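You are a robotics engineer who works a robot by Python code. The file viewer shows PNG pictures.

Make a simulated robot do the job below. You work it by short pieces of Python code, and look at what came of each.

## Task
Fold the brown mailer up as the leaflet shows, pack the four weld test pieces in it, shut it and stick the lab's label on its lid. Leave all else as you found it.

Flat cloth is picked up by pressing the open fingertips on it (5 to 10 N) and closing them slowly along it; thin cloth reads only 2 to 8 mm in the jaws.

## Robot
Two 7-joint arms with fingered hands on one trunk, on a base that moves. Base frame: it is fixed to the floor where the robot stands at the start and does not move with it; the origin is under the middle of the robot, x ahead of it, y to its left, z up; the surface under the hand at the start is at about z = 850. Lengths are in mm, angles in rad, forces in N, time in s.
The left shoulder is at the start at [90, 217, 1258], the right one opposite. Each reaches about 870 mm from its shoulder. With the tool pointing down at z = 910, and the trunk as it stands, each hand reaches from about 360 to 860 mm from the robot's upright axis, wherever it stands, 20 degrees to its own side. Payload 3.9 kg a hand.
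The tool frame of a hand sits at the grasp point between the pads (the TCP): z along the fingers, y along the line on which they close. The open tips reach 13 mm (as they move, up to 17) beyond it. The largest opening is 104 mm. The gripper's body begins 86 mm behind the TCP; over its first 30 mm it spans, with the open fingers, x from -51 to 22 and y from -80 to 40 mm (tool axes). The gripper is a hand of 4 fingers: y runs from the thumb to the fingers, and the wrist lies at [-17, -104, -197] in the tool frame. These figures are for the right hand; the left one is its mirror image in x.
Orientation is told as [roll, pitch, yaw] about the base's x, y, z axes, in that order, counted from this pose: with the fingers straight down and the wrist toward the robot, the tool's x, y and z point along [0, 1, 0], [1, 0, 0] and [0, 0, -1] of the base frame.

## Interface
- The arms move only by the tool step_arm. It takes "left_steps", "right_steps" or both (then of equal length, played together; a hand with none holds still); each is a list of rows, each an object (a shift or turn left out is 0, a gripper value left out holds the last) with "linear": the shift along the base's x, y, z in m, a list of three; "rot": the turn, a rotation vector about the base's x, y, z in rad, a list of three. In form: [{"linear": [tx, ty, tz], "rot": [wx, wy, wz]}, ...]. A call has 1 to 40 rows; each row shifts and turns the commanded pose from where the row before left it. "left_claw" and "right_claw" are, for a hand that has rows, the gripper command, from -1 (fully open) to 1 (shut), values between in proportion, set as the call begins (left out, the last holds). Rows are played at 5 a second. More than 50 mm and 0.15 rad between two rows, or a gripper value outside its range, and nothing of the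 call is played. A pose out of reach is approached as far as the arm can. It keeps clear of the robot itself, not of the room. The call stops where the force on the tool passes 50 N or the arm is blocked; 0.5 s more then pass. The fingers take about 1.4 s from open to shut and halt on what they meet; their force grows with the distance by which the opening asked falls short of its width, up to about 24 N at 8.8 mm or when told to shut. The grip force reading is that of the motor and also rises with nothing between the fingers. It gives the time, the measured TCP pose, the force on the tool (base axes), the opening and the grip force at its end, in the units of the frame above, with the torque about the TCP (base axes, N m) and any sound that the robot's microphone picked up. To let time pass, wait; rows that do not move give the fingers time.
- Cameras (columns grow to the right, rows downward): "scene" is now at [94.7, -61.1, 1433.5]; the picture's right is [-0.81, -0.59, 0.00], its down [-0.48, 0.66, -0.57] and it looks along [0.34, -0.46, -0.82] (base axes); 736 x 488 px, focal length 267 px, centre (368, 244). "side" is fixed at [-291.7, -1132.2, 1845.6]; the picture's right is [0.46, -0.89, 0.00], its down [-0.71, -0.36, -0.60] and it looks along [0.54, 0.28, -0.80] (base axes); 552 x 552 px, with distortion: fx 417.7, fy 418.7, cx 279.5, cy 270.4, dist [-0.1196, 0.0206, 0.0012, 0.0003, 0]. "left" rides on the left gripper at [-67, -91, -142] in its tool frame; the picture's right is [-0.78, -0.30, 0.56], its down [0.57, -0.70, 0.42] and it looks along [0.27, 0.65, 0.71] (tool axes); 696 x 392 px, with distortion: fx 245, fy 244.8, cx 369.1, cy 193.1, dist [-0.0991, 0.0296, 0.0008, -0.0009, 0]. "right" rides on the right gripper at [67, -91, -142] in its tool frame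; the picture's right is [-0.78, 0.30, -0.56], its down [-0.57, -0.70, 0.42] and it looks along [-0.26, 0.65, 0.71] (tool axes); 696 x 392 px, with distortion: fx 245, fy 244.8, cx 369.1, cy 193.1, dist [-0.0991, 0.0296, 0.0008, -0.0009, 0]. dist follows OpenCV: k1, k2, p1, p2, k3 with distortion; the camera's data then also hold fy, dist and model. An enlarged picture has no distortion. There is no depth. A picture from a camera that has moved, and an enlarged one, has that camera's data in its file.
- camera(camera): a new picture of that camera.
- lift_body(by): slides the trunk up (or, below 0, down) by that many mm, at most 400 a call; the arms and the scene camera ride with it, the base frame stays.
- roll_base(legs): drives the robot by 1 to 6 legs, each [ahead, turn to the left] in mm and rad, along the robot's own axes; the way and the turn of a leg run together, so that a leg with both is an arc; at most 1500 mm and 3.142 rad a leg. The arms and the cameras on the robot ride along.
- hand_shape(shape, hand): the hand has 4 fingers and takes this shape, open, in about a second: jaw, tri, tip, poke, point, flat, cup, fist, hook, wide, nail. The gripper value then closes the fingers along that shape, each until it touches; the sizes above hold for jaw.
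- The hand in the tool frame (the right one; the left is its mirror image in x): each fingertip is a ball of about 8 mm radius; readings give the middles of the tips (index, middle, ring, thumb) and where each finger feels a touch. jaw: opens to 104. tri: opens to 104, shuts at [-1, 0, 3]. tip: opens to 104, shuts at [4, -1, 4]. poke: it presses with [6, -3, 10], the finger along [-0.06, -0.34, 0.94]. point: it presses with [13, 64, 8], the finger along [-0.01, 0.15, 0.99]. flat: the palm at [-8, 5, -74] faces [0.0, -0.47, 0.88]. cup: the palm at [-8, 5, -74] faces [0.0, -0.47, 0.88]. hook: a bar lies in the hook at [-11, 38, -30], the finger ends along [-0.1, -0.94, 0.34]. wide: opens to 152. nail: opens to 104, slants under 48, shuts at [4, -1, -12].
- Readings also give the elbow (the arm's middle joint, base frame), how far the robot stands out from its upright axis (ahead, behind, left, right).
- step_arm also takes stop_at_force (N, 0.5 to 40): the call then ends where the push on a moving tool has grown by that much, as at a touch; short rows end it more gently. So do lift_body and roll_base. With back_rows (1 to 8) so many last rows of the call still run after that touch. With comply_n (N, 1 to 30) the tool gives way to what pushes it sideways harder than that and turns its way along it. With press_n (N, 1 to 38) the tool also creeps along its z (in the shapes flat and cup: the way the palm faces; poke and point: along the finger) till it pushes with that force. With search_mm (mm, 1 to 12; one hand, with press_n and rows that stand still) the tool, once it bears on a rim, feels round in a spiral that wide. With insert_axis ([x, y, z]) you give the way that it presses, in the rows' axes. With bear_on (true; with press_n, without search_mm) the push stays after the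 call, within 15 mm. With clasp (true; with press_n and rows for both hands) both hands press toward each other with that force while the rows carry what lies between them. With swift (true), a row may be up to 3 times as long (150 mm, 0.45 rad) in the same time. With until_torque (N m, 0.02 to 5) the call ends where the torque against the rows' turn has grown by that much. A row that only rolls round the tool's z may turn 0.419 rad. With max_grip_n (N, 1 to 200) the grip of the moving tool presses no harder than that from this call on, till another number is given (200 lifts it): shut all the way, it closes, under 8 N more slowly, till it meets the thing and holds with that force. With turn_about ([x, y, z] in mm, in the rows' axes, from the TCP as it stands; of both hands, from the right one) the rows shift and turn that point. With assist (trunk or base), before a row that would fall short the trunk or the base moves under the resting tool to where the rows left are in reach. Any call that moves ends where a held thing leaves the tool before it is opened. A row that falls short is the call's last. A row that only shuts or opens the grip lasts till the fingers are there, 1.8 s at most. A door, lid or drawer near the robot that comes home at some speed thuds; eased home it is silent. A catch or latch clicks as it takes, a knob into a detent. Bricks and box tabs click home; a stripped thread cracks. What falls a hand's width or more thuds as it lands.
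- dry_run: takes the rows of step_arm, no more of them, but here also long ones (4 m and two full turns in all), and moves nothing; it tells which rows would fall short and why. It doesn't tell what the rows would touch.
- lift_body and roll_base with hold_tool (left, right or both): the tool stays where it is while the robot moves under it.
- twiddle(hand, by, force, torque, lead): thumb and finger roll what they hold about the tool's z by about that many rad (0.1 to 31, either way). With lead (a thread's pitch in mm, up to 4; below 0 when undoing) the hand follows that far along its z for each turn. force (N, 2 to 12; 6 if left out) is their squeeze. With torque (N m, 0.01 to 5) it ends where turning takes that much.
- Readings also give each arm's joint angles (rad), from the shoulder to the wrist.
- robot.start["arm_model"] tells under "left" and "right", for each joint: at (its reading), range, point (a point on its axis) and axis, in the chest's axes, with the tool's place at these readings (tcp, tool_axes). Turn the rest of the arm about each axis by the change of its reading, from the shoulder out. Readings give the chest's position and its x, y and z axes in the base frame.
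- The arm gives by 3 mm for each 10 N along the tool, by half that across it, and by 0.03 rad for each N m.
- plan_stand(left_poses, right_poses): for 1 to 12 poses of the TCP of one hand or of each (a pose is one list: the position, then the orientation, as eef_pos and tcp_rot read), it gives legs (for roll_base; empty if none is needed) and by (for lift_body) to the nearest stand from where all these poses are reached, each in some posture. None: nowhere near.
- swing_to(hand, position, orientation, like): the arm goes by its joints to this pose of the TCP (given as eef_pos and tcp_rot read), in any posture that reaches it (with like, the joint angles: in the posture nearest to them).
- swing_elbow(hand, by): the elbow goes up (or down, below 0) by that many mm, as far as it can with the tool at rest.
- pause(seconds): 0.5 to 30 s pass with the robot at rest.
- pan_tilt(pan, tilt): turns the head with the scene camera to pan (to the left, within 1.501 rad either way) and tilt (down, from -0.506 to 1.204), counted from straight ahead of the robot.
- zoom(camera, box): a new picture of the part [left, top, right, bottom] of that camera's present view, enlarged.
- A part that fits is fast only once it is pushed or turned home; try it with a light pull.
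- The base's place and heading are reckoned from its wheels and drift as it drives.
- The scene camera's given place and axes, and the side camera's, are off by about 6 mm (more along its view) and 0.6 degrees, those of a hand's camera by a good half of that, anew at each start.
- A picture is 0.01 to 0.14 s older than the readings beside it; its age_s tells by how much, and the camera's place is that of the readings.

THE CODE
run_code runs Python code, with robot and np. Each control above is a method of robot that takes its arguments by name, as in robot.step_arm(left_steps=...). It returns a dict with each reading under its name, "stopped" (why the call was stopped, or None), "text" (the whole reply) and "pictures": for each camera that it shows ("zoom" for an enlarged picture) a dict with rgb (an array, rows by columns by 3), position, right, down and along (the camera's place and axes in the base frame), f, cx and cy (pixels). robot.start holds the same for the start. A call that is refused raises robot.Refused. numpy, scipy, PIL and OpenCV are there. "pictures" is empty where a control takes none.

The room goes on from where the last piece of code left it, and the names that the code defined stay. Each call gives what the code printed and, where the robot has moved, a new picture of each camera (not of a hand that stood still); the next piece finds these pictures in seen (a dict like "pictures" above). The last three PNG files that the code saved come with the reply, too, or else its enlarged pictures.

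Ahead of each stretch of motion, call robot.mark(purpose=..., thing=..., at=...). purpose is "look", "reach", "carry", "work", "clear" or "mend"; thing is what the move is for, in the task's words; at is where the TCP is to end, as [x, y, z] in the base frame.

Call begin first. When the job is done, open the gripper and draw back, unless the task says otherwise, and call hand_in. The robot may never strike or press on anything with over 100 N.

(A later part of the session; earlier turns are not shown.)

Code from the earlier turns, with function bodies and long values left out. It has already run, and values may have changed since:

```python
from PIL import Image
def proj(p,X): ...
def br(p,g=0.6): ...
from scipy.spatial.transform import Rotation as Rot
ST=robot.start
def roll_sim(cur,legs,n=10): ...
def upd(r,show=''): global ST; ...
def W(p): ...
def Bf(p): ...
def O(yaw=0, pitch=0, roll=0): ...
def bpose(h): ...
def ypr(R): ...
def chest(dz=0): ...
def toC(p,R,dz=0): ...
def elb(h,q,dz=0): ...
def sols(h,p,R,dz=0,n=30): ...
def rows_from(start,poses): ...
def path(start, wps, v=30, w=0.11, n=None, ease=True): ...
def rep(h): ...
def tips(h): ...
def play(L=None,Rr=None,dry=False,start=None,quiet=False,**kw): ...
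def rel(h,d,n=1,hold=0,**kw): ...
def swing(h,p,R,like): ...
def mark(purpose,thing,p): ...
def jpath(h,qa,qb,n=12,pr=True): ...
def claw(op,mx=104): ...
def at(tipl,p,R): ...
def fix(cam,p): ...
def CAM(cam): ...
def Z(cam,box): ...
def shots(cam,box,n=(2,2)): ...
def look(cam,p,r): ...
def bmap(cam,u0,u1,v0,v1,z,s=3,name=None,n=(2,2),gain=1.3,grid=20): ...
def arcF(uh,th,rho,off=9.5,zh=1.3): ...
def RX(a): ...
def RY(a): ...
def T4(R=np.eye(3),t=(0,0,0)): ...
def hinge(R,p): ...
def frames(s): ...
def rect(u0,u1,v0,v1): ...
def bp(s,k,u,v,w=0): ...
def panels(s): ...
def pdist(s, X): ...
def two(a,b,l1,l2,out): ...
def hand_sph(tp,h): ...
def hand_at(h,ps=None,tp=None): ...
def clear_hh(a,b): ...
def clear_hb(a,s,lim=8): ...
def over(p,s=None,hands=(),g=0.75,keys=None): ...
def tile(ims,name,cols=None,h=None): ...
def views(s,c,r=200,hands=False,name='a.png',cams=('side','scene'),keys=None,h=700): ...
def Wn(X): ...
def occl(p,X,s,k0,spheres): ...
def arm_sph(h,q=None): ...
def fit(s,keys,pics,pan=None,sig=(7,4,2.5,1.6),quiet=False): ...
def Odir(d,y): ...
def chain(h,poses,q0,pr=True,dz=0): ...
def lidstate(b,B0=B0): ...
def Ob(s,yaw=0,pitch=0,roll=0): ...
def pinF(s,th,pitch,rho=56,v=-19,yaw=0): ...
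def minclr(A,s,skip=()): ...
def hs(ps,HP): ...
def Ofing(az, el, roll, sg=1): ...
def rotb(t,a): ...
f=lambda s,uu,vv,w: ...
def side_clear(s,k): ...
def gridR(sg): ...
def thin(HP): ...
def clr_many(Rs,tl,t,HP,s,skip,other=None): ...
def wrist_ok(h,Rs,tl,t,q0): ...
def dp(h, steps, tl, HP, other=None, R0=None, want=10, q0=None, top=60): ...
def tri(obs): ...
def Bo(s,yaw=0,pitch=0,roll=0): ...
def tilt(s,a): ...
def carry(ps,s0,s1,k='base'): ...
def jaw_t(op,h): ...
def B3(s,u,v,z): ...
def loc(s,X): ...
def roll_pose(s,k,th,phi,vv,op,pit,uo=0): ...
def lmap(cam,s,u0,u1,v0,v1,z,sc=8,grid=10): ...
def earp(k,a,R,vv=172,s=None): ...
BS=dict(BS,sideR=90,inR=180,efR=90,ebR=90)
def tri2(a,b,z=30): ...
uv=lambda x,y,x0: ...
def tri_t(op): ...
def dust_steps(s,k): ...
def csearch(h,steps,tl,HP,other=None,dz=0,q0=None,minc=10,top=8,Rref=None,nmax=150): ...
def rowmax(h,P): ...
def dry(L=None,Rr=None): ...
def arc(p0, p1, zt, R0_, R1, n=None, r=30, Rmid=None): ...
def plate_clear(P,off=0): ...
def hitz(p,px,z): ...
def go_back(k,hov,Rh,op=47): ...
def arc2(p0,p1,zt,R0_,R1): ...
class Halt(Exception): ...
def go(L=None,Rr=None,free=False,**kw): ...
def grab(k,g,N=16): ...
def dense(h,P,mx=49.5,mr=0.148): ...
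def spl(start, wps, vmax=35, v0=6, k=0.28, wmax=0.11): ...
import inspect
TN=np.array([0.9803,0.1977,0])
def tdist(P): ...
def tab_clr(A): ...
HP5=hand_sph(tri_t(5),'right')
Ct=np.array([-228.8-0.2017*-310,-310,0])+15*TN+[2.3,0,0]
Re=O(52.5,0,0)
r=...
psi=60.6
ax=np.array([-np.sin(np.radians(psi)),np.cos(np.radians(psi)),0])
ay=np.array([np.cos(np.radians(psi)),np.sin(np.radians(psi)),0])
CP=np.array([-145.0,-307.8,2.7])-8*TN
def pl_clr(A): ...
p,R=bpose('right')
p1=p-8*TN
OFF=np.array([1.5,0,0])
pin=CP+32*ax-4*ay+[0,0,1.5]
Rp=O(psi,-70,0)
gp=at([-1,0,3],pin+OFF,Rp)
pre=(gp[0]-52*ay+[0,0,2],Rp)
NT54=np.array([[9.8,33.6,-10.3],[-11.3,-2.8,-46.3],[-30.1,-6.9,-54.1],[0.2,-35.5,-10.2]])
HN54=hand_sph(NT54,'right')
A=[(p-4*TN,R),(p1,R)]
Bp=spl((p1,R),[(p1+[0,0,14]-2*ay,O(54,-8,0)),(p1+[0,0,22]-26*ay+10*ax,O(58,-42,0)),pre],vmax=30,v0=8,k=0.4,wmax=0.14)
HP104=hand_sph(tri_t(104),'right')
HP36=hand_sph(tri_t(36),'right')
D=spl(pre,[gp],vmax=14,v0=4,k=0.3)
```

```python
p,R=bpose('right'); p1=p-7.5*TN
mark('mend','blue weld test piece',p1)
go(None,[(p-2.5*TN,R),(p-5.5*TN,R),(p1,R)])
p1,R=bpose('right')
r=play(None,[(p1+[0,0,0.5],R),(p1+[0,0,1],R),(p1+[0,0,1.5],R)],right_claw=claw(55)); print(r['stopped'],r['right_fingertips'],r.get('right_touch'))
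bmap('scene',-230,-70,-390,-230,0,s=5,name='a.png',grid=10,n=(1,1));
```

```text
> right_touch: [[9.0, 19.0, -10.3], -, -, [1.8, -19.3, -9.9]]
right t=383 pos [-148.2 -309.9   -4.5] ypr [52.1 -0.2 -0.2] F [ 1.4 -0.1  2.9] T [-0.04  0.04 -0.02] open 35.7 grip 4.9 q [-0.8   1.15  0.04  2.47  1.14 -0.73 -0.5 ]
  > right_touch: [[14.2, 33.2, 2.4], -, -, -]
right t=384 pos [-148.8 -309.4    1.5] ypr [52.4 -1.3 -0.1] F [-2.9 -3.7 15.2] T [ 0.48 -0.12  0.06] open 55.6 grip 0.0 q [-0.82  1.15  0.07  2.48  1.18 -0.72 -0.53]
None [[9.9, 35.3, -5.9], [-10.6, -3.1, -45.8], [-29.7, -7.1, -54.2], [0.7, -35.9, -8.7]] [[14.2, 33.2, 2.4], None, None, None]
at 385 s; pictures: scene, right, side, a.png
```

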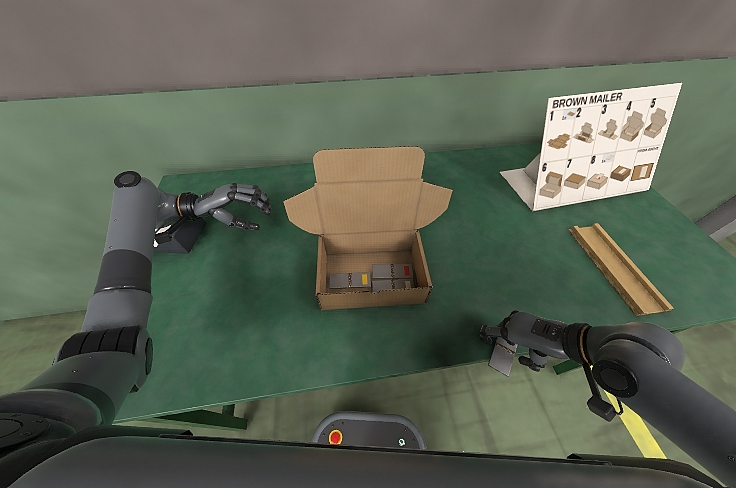

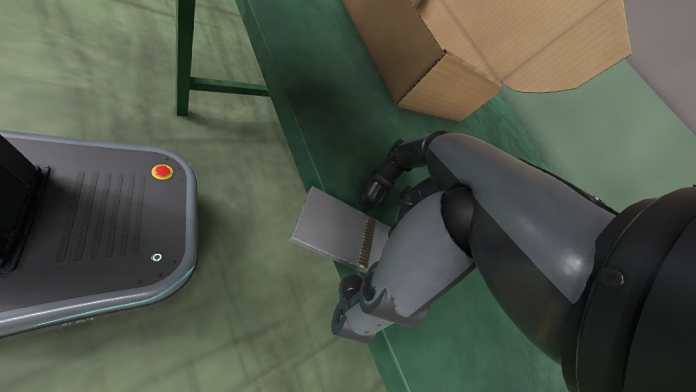

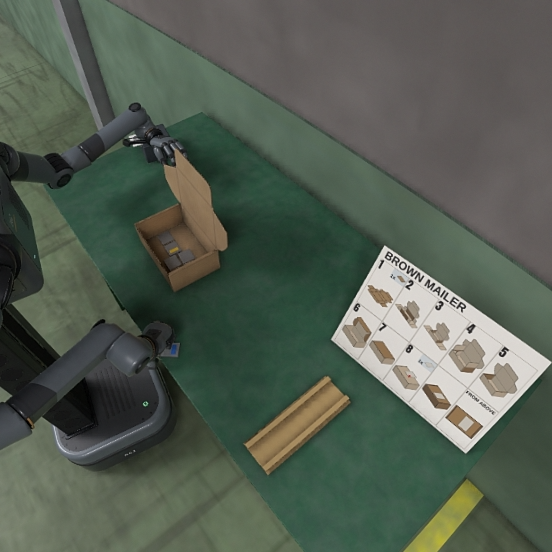

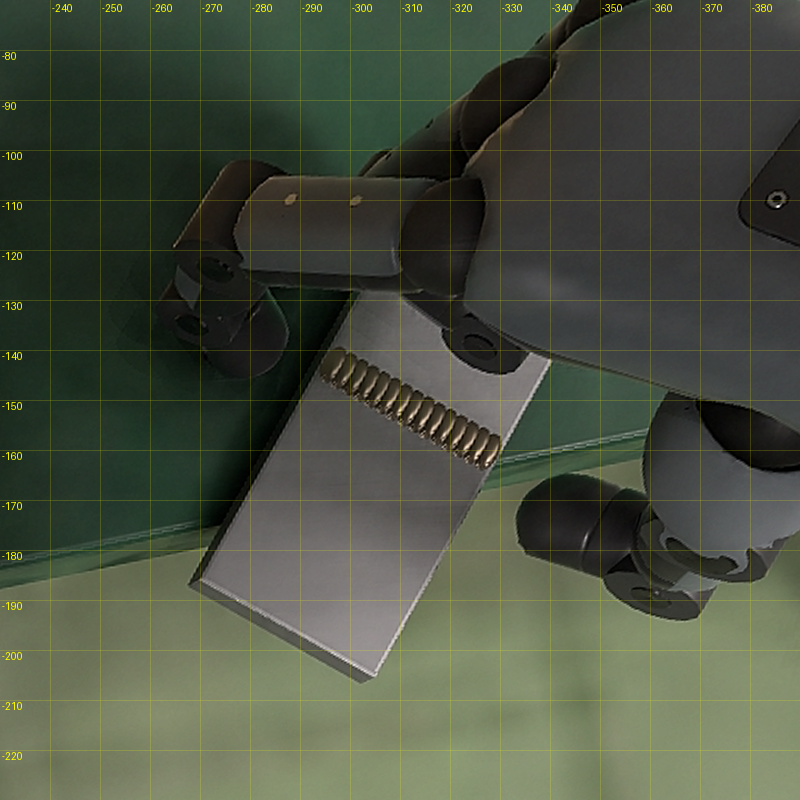

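```python
CP=np.array([-153.0,-309.4,2.7]); pin=CP+32*ax-4*ay+[0,0,1.5]; gp=at([-1,0,3],pin+OFF,Rp); pre=(gp[0]-42*ay+[0,0,2],Rp)
p,R=bpose('right'); pc=p+[0,0,-4.5]; Rc=O(52.1,-0.2,-0.2)
Bp=spl((pc,Rc),[(pc+[0,0,19]-2*ay,O(54,-8,0)),(pc+[0,0,27]-24*ay+10*ax,O(58,-42,0)),pre],vmax=30,v0=8,k=0.4,wmax=0.14)
mark('reach','blue weld test piece',gp[0])
r=play(None,Bp,start={'right':(pc,Rc)}); print(r['stopped'])
if not r['stopped']:
    upd(robot.hand_shape(shape='tri',hand='right')); rep('right'); print(pre[0],ST['right_fingertips'])
bmap('scene',-270,-110,-390,-230,0,s=5,name='a.png',grid=10,n=(1,1)); bmap('right',-230,-70,-390,-230,0,s=5,name='b.png',grid=10,n=(1,1));
```

```text
right t=387 pos [-204.  -337.2    6. ] ypr [ 61.9 -70.3  -1.3] F [-0.6  0.7  0.8] T [ 0.01  0.01 -0.02] open 55.0 grip 0.2 q [-0.64  0.5   0.35  1.58  2.56 -1.7  -1.95]
None
right t=388 pos [-203.8 -337.     6.1] ypr [ 62.  -70.1  -1.1] F [-0.2  0.3  0.7] T [-0.04 -0.01  0.03] open 92.8 grip 0.1 q [-0.64  0.5   0.35  1.59  2.56 -1.7  -1.94]
[-204.21552434 -335.73203101    7.22606043] [[12.0, 58.7, 2.6], [-11.2, 52.9, 3.7], [-29.7, -7.1, -54.2], [-0.4, -59.3, 1.2]]
at 389 s; pictures: scene, right, side, a.png, b.png
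```

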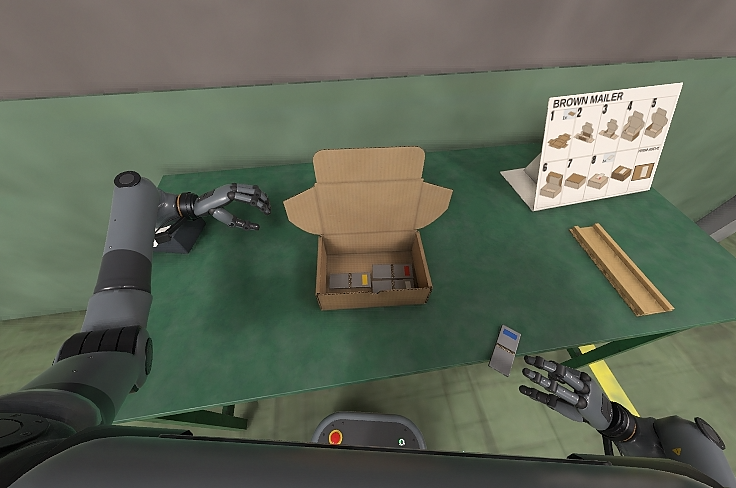

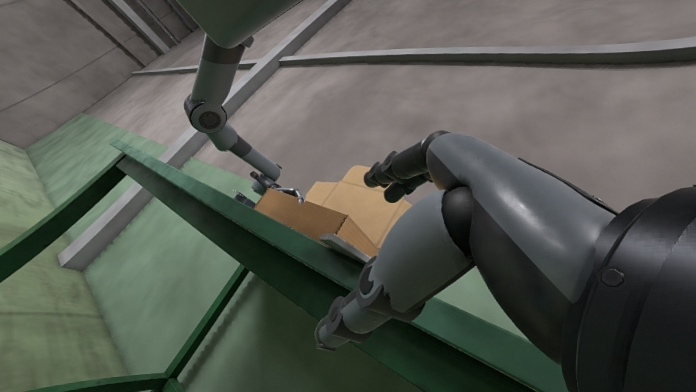

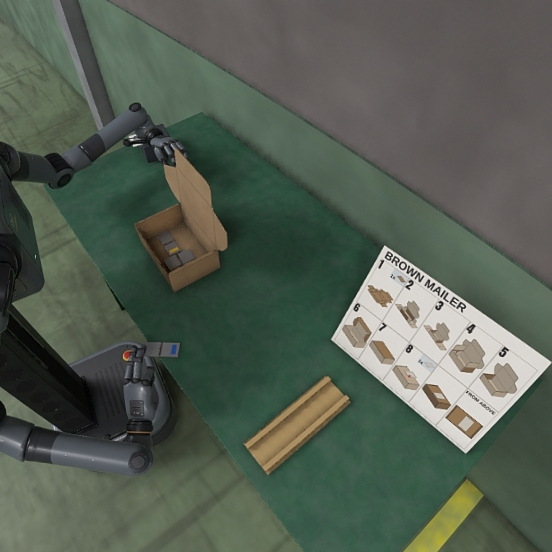

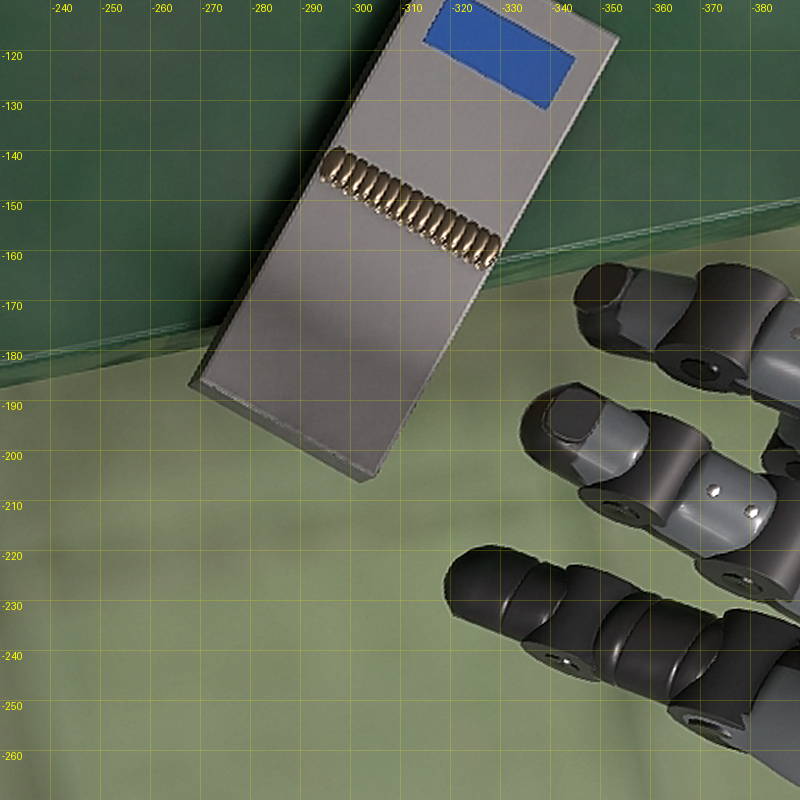

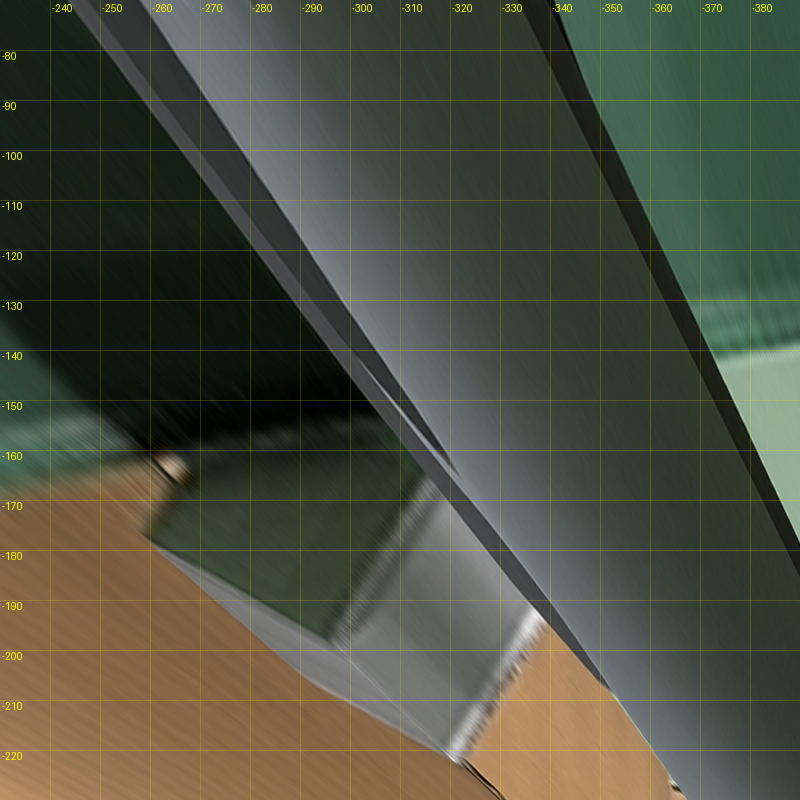

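```python
D=spl(bpose('right'),[gp],vmax=12,v0=4,k=0.3); print(len(D))
go(None,D,right_claw=claw(26),max_grip_n=200)
print(ST['right_fingertips'])
def dots(cam,c,r,pts):
    pic=look(cam,c,r); im=np.ascontiguousarray(pic['rgb']).copy()
    import cv2
    for P,rad,col in pts:
        X=W(P); q=proj(pic,X); rr=pic['f']*rad/((X-pic['position'])@pic['along']); cv2.circle(im,(int(round(q[0])),int(round(q[1]))),max(2,int(rr)),col,1,cv2.LINE_AA)
    return Image.fromarray(im)
p,R=bpose('right'); TP=p+np.array(ST['right_fingertips'])@R.T
pts=[(t,8,(255,255,0)) for t in TP]+[(CP+a*50*ax+b*20*ay+[0,0,2.7],0.5,(255,0,0)) for a in(-1,1) for b in(-1,1)]
tile([dots(k,pin,60,pts) for k in ('side','scene','right')],'a.png',3,h=440)
```

```text
7
right t=393 pos [-183.2 -297.5    6.2] ypr [ 60.2 -69.8   0.3] F [-0.2 -0.3  0.2] T [ 0.    0.01 -0.01] open 24.5 grip 0.0 q [-0.64  0.46  0.29  1.68  2.52 -1.58 -1.94]
[[9.0, 20.1, 4.7], [-10.5, 20.3, 4.0], [-30.6, -7.2, -55.2], [0.5, -19.1, 2.4]]
at 393 s; pictures: scene, right, side, a.png
```

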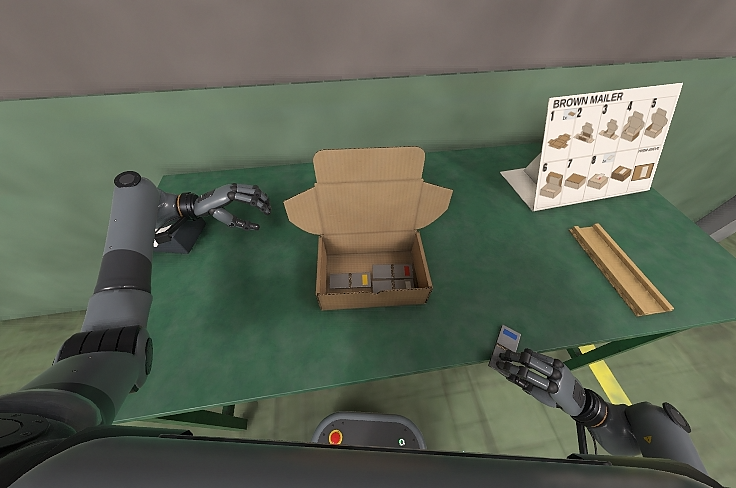

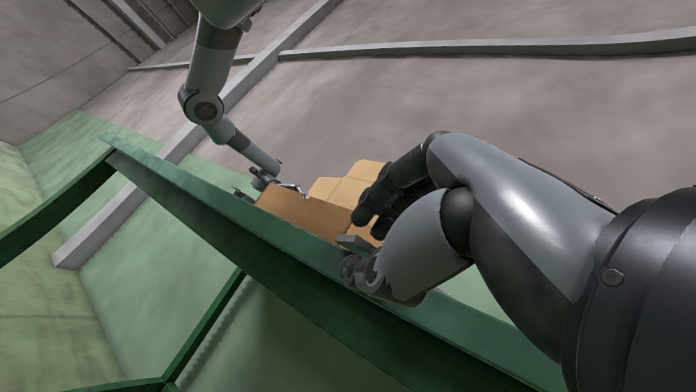

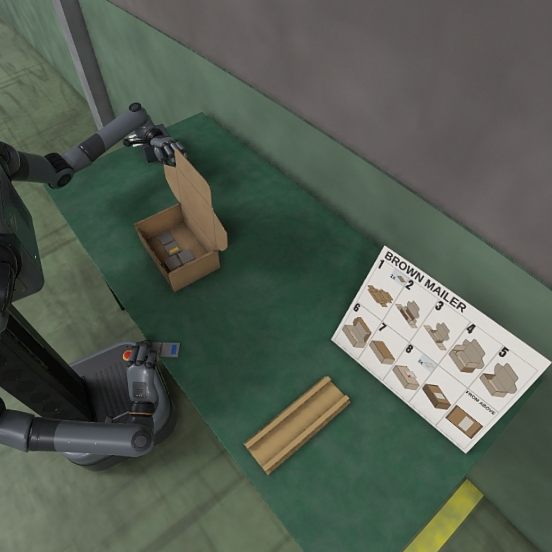

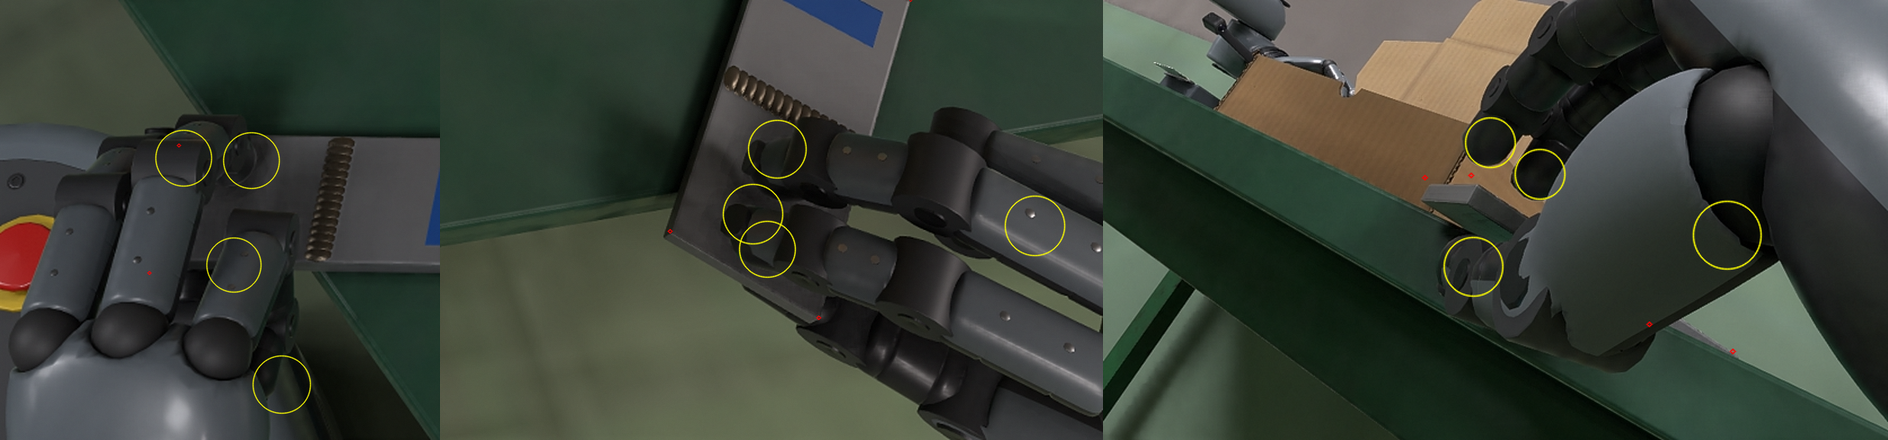

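```python
p,R=bpose('right'); p2=p-2.5*ax+[0,0,-1]
go(None,[(p2,R)])
r=go(None,[bpose('right')]*5,right_claw=1,max_grip_n=200); print(r['right_fingertips'],r.get('right_touch'))
p,R=bpose('right'); TP=p+np.array(ST['right_fingertips'])@R.T
pts=[(t,8,(255,255,0)) for t in TP]+[(CP+a*50*ax+b*20*ay+[0,0,2.7],0.5,(255,0,0)) for a in(-1,1) for b in(-1,1)]
tile([dots(k,pin,70,pts) for k in ('side','scene','right')],'a.png',3,h=440)
```

```text
right t=394 pos [-180.4 -298.4    5.4] ypr [ 60.1 -69.9   0.3] F [ 0.3 -0.1  0.4] T [ 0.01 -0.02  0.  ] open 25.5 grip 0.0 q [-0.63  0.46  0.29  1.67  2.52 -1.58 -1.94]
  > right_touch: [[6.9, 4.1, 5.0], [-10.8, 3.6, 6.1], -, [0.5, -3.3, 0.9]]
right t=396 pos [-181.3 -298.3    6.7] ypr [ 60.5 -70.    0.1] F [-0.5  1.5  3.5] T [ 0.07 -0.12  0.03] open 2.9 grip 24.0 q [-0.63  0.46  0.29  1.67  2.52 -1.59 -1.94]
[[6.8, 8.0, 4.5], [-10.7, 7.9, 3.5], [-29.8, -6.3, -63.2], [0.5, -8.5, 3.2]] [[6.9, 4.1, 5.0], [-10.8, 3.6, 6.1], None, [0.5, -3.3, 0.9]]
at 396 s; pictures: scene, right, side, a.png
```

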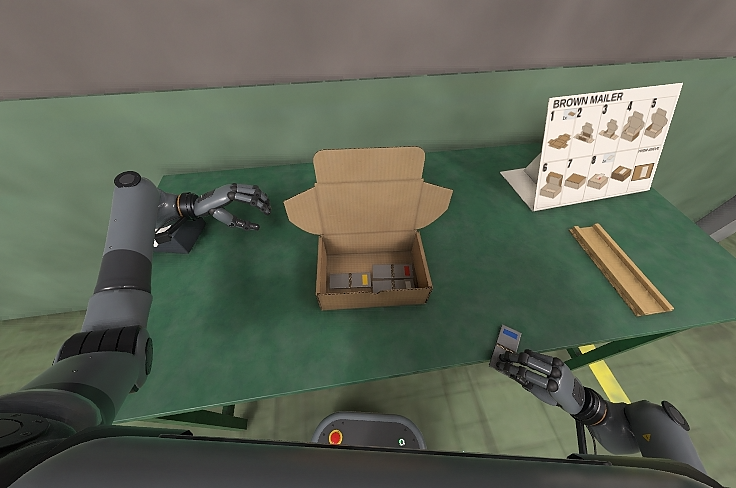

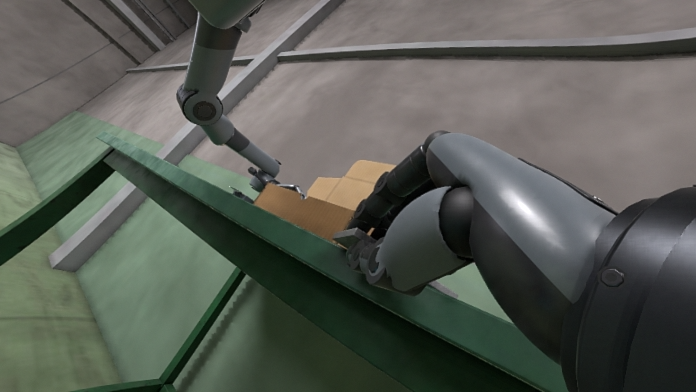

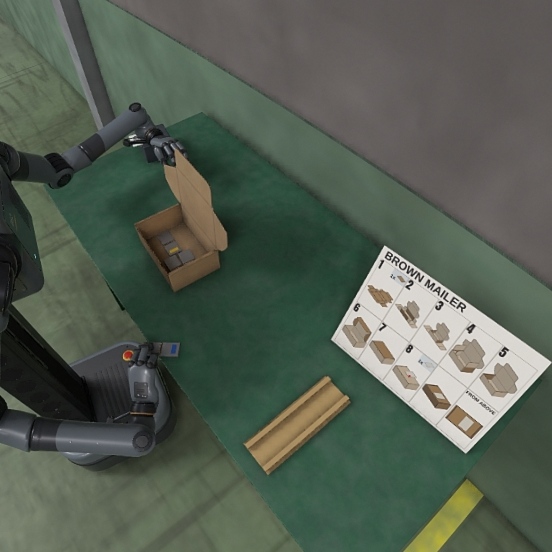

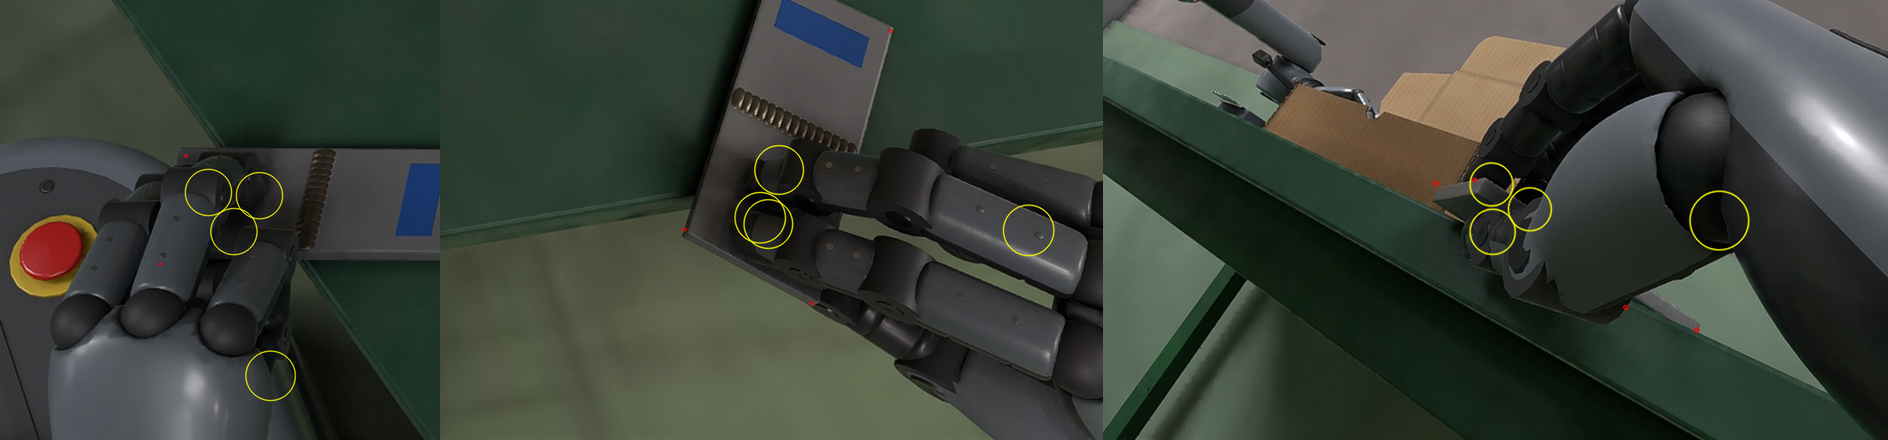

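```python
p,R=bpose('right'); yb=BS['yaw']
above=(B3(BS,-18,30,128),O(yb,8,0))
CA=spl((p,R),[(p+[0,0,38],O(60,-66,0)),(p+[32,14,78],O(52,-52,0)),(np.array([-75,-170,128.]),O(32,-22,0)),above],vmax=30,v0=4,k=0.3,wmax=0.12)
PG=np.array([[x,y,z] for x in np.linspace(-81,19,9) for y,z in ((-6,-12),(8,26),(0,27))])
def plate_c(P): 
    X=P[0]+PG@P[1].T; return round(float(min(d.min() for k,d in pdist(BS,X).items() if k!='base')),1),round(float(X[:,2].min()),1)
for x in CA: print(x[0].round(),tab_clr(hs(x,HP5)),plate_c(x),minclr(hs(x,HP5),BS,skip=[('table','')]))
dry(None,CA)
```

```text
[-181. -298.   12.] (5.2, 'thtip') (163.8, 2.6) (99, '')
[-181. -298.   19.] (7.3, 'thtip') (163.9, 9.5) (99, '')
[-181. -298.   28.] (13.4, 'thtip') (164.0, 18.2) (99, '')
[-181. -298.   39.] (22.7, 'thtip') (164.2, 28.6) (99, '')
[-180. -298.   51.] (33.5, 'th') (164.2, 39.1) (99, '')
[-172. -295.   65.] (44.6, 'th') (158.7, 50.8) (99, '')
[-156. -288.   79.] (57.8, 'th') (144.5, 63.3) (99, '')
[-141. -278.   91.] (72.5, 'th') (127.7, 72.8) (99, '')
[-127. -262.  103.] (84.8, 'thtip') (105.9, 81.5) (99, '')
[-112. -240.  113.] (95.9, 'thtip') (81.2, 89.9) (90.5, 'sideR-idxtip')
[ -97. -214.  122.] (105.1, 'thtip') (56.3, 97.0) (67.5, 'sideR-idxtip')
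[ -84. -188.  127.] (111.1, 'thtip') (36.0, 101.6) (48.8, 'sideR-idxtip')
[ -72. -163.  128.] (113.2, 'thtip') (23.9, 102.4) (38.6, 'sideR-idxtip')
[ -61. -138.  128.] (114.1, 'thtip') (21.2, 100.5) (33.8, 'sideR-thtip')
[ -51. -111.  128.] (114.9, 'thtip') (19.9, 99.3) (33.9, 'front-thtip')
[-41. -83. 128.] (115.8, 'thtip') (18.7, 98.8) (36.9, 'front-thtip')
[-33. -58. 128.] (116.1, 'midtip') (18.2, 98.9) (41.8, 'front-thtip')
[-28. -38. 128.] (115.6, 'midtip') (27.2, 99.3) (46.3, 'front-thtip')
[-24. -23. 128.] (115.2, 'midtip') (38.9, 99.8) (49.9, 'front-thtip')
[-21. -11. 128.] (115.0, 'midtip') (48.7, 100.3) (52.7, 'front-thtip')
[-19.  -3. 128.] (114.8, 'midtip') (56.4, 100.7) (54.8, 'front-thtip')
[-18.   4. 128.] (114.7, 'midtip') (58.4, 101.0) (53.4, 'lid-mid')
[-17.   8. 128.] (114.6, 'midtip') (59.7, 101.1) (51.0, 'lid-mid')
['right hand would fall short: row 11, 12, 13, 14, 15, 16, 17, 18, 19, 20, 21, 22, 23 (row 11: joint 4, 5 at its end (1 is at the shoulder); short by 25.0 mm and 0.105 rad; another posture of the arm reaches the last pose; with assist the robot looks for a place from which the rows are in reach)']
at 396 s; pictures: scene, side
```

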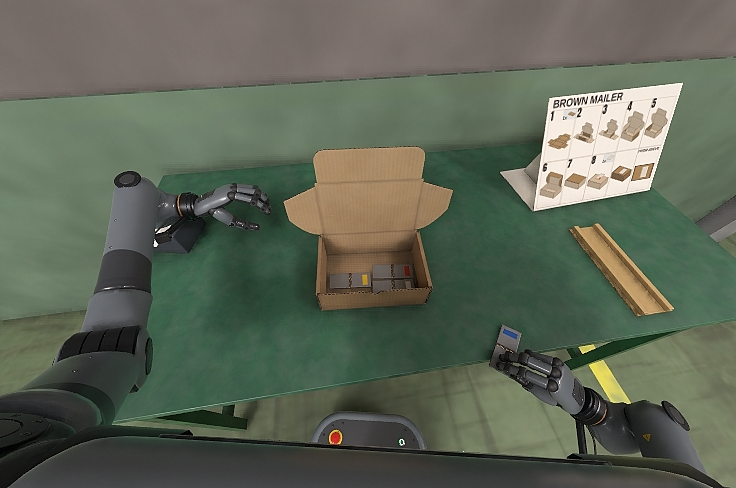

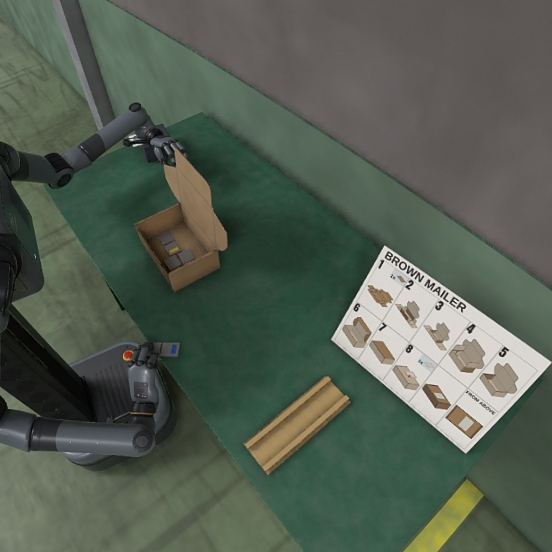

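```python
p,R=bpose('right')
def tryp(w):
    C=spl((p,R),w,vmax=32,v0=4,k=0.3,wmax=0.12); ok=dry(None,C); print(len(C),ok,min(plate_c(x)[0] for x in C),min(tab_clr(hs(x,HP5)) for x in C[2:])); return C
w1=[(p+[0,0,38],O(60,-64,0)),(np.array([-120,-305,72.]),O(56,-36,0)),(np.array([-35,-270,105.]),O(42,-10,0)),(np.array([-12,-150,128.]),O(25,4,0)),above]
C1=tryp(w1)
w2=[(p+[0,0,38],O(60,-60,0)),(np.array([-130,-320,60.]),O(58,-22,0)),(np.array([-30,-300,90.]),O(45,0,0)),(np.array([-5,-160,128.]),O(25,4,0)),above]
C2=tryp(w2)
```

```text
['every row is in reach']
27 True 20.2 (14.9, 'thtip')
['every row is in reach']
29 True 20.2 (12.5, 'thtip')
at 396 s; pictures: scene, side
```

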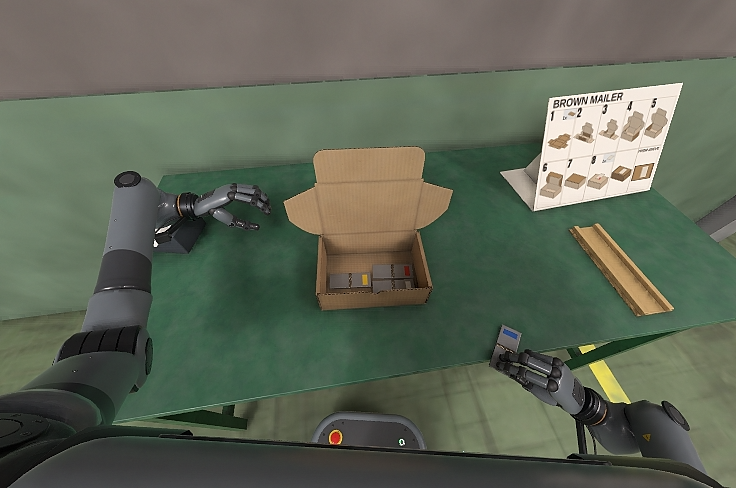

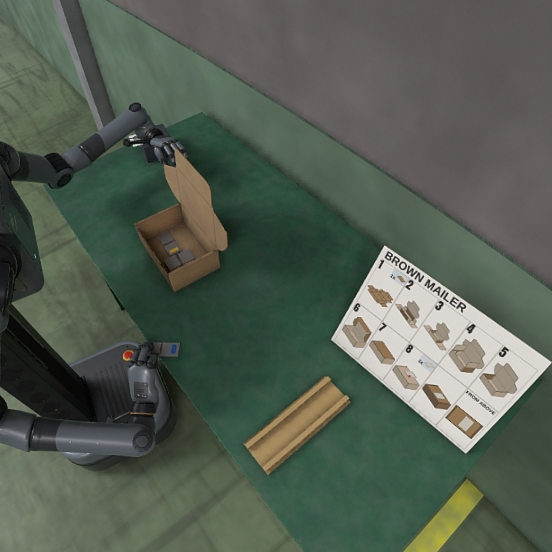

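```python
mark('carry','blue weld test piece',above[0])
r=go(None,C1); print(r['right_fingertips'],r.get('right_touch'))
p,R=bpose('right'); TP=p+np.array(ST['right_fingertips'])@R.T
pts=[(t,8,(255,255,0)) for t in TP]+[(p+R@[x,y,z],0.5,(255,0,0)) for x in(-81,19) for y,z in((0,-13),(0,27))]
tile([dots(k,p+R@[-30,0,0],90,pts) for k in ('side','scene','right')],'a.png',3,h=440)
```

```text
> right_touch: [[7.6, 3.8, 4.3], [-11.0, 2.0, 3.4], -, [0.4, -2.9, 1.7]]
right t=402 pos [-17.9   8.7 125.4] ypr [ 6.7  8.5 -0.1] F [ 0.2 -1.  -1.9] T [0.06 0.   0.02] open 1.9 grip 23.8 q [ 0.52  0.22 -0.92  2.12  0.15 -1.93  1.03]
[[6.8, 8.0, 4.5], [-11.8, 6.3, 2.3], [-30.3, -3.8, -65.3], [0.5, -8.5, 3.2]] [[7.6, 3.8, 4.3], [-11.0, 2.0, 3.4], None, [0.4, -2.9, 1.7]]
at 402 s; pictures: scene, right, side, a.png
```

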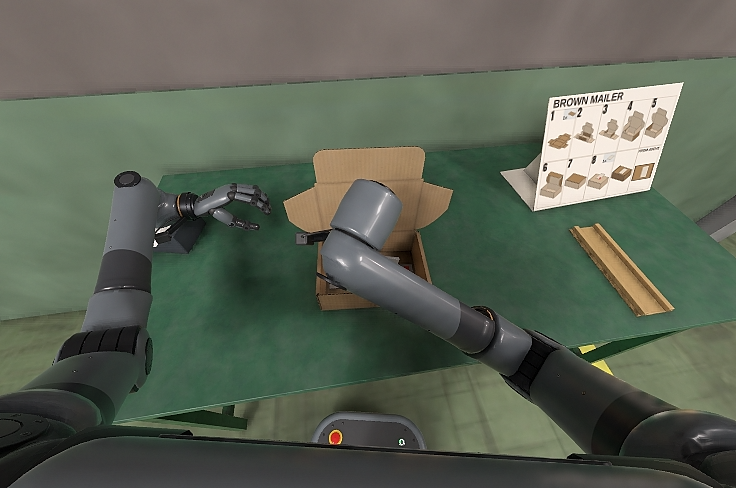

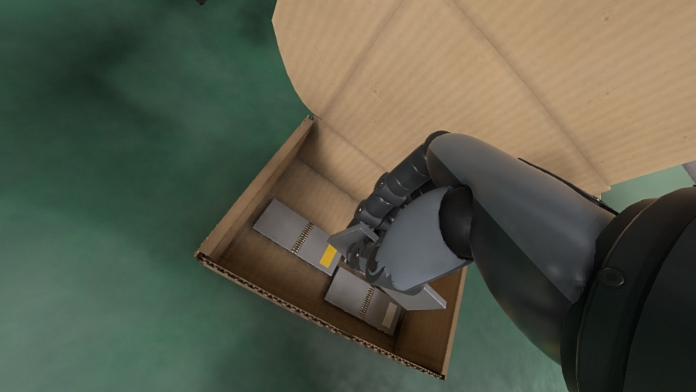

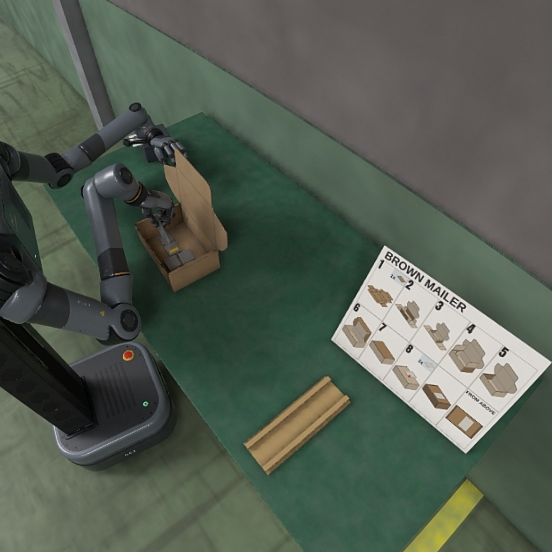

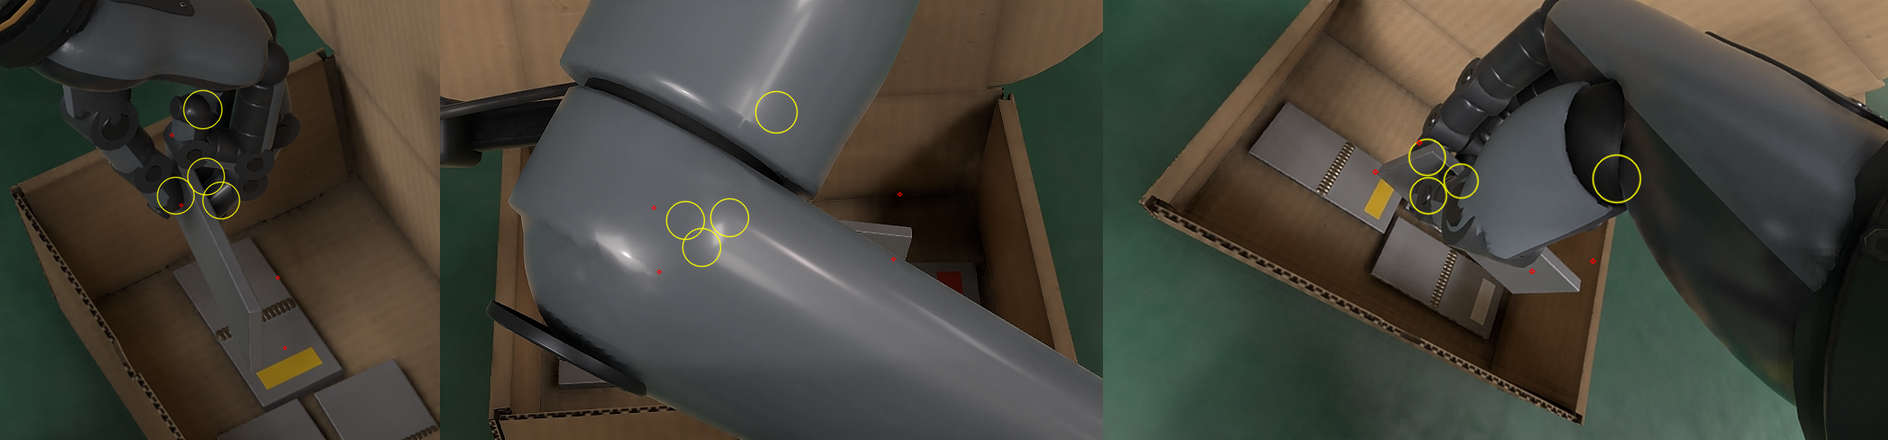

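```python
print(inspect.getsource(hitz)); 
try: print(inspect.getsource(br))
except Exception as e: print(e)
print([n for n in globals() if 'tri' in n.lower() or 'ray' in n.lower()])
p,R=bpose('right'); c=p+R@[-30,0,5]
Ps=look('side',c,70); Pr=look('right',c,75)
Image.fromarray(Ps['rgb']).resize((1104,1104),Image.LANCZOS).save('a.png'); Image.fromarray(Pr['rgb']).resize((Pr['rgb'].shape[1]*2,Pr['rgb'].shape[0]*2),Image.LANCZOS).save('b.png'); print(Ps['rgb'].shape,Pr['rgb'].shape)
```

```text
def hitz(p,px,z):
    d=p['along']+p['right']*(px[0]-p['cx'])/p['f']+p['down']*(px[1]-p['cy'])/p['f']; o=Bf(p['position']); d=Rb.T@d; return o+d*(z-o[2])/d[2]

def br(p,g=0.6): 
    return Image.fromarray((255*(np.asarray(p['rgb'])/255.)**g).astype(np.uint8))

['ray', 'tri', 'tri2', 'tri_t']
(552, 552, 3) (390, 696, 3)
at 402 s; pictures: a.png, b.png
```

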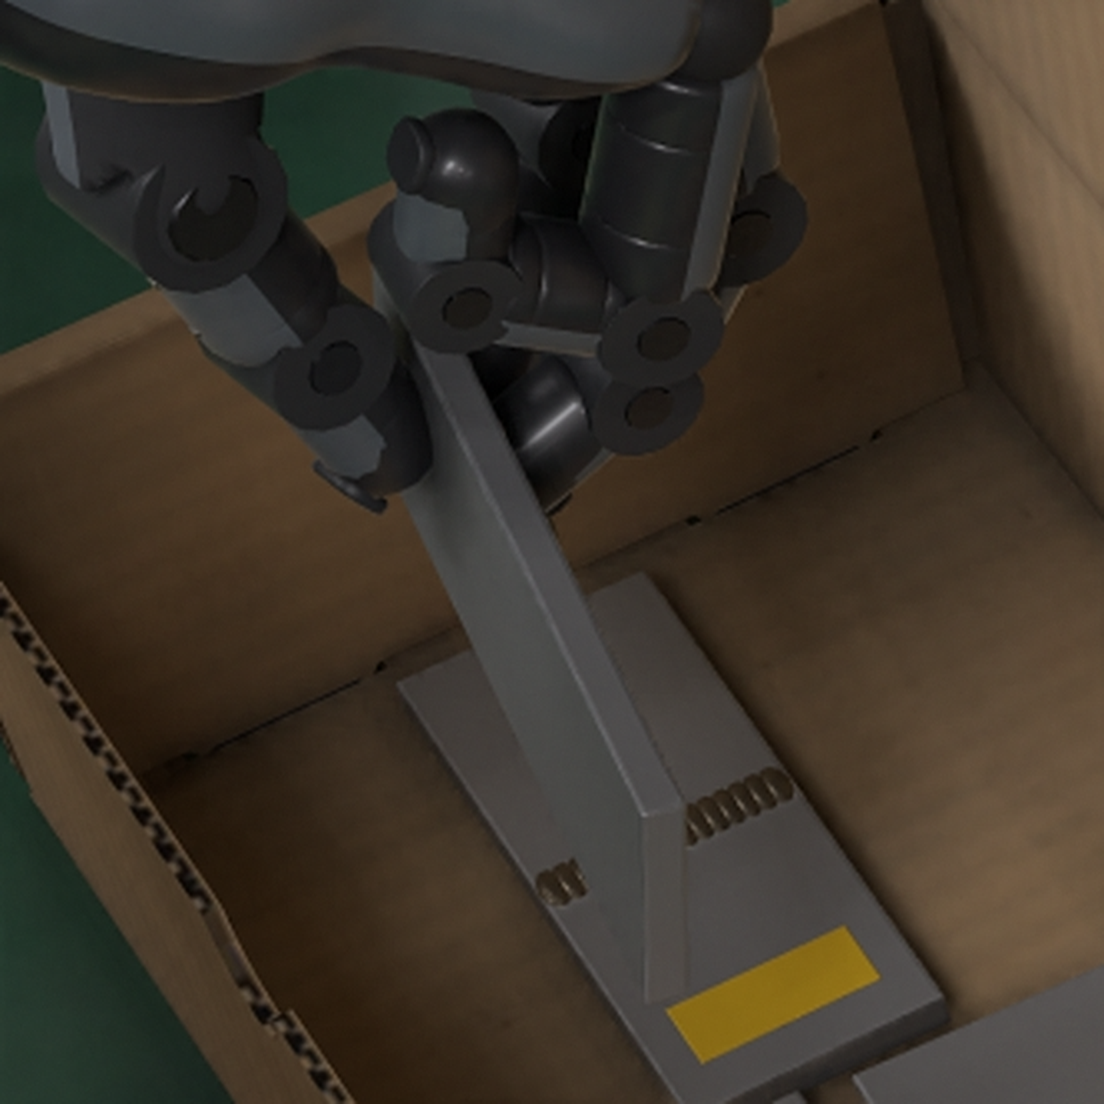

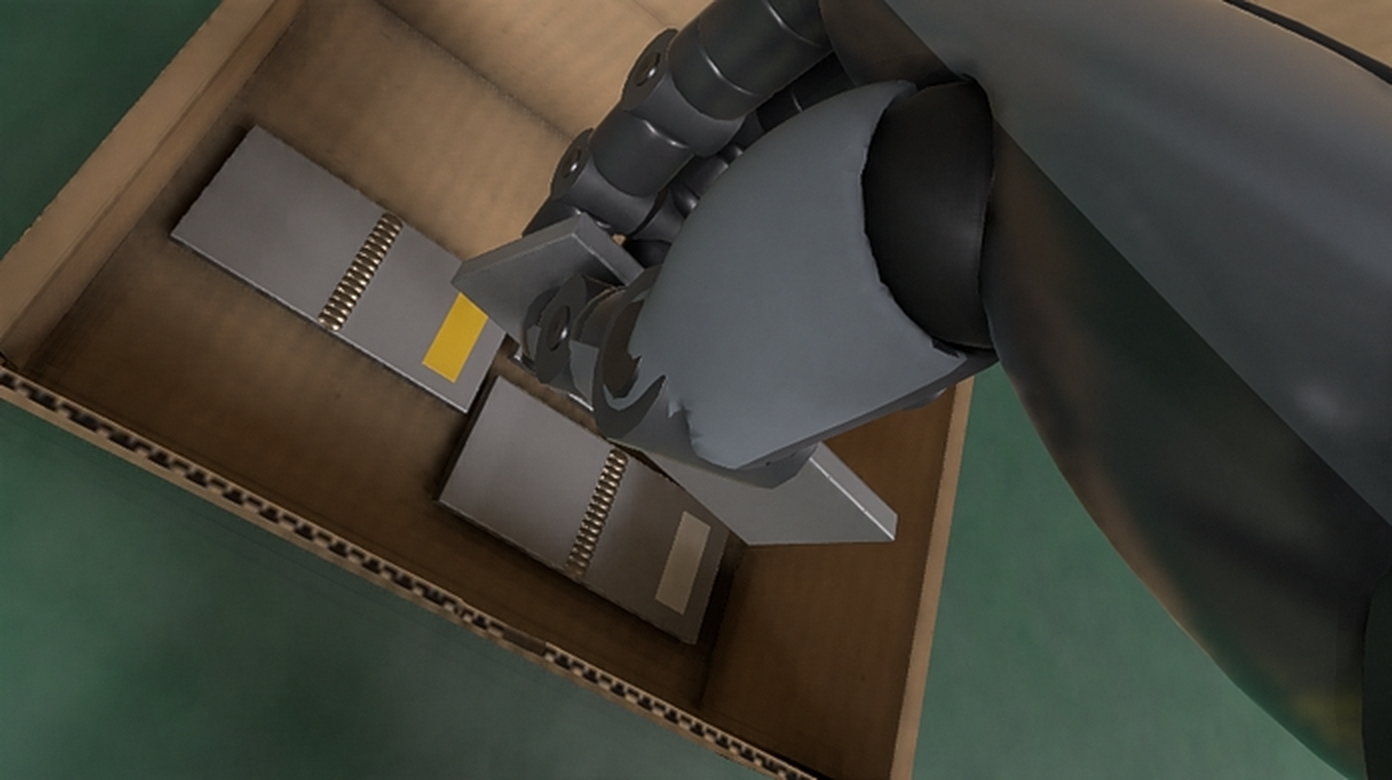

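```python
from scipy.optimize import least_squares
p,R=bpose('right')
def pp_(x,l,w,t=-2.8): return x[:3]+Rot.from_rotvec(x[3:6]).as_matrix()@[l,t,w]
obsR={(50,-20):(577,230),(50,20):(452,283),(-50,20):(748,545),(-50,-20):(893,541)}
obsS={(-50,-20):(641,815),(-50,20):(647,1002),(50,-20):(375,275)}
def res_(x):
    o=[]
    for k,q in obsR.items(): o+=list((np.array(proj(Pr,W(p+R@pp_(x,*k))))-np.array(q)/2)*0.5)
    for k,q in obsS.items(): o+=list((np.array(proj(Ps,W(p+R@pp_(x,*k)+x[6:9])))-np.array(q)/2)*0.25)
    n=Rot.from_rotvec(x[3:6]).as_matrix()[:,1]
    o+=[(np.array([0.3,0,3])-x[:3])@n]; o+=list(x[6:9]*0.2)
    return np.array(o)
s_=least_squares(res_,np.r_[-31,0,7,0,0,0,0,0,0]); xp=s_.x; print(xp[:3].round(1),np.degrees(xp[3:6]).round(1),xp[6:].round(1),s_.fun.round(1))
for l in(50,-50):
    for w in(-20,20): print(l,w,pp_(xp,l,w,0).round(1),loc(BS,p+R@pp_(xp,l,w,0)).round(1))
lmap('right',BS,-80,80,-120,120,7,sc=4)
```

```text
[-34.   -3.4  11.2] [1.  7.4 5.8] [-3.7  3.1 -1.8] [-0.8  0.4  0.1 -0.3  0.3  0.2  0.3 -0.1  0.3  0.3  0.   1.3 -0.1 -1.7
 -0.2 -0.7  0.6 -0.4]
50 -20 [ 12.8   1.9 -15. ] [-14.8  43.2 139.9]
50 20 [17.9  1.5 24.7] [-21.   48.2 100.7]
-50 -20 [-85.9  -8.2  -2.3] [-26.7 -55.5 129. ]
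-50 20 [-80.8  -8.6  37.4] [-33.  -50.5  89.9]
at 402 s; pictures: 1112_zoom.png
```

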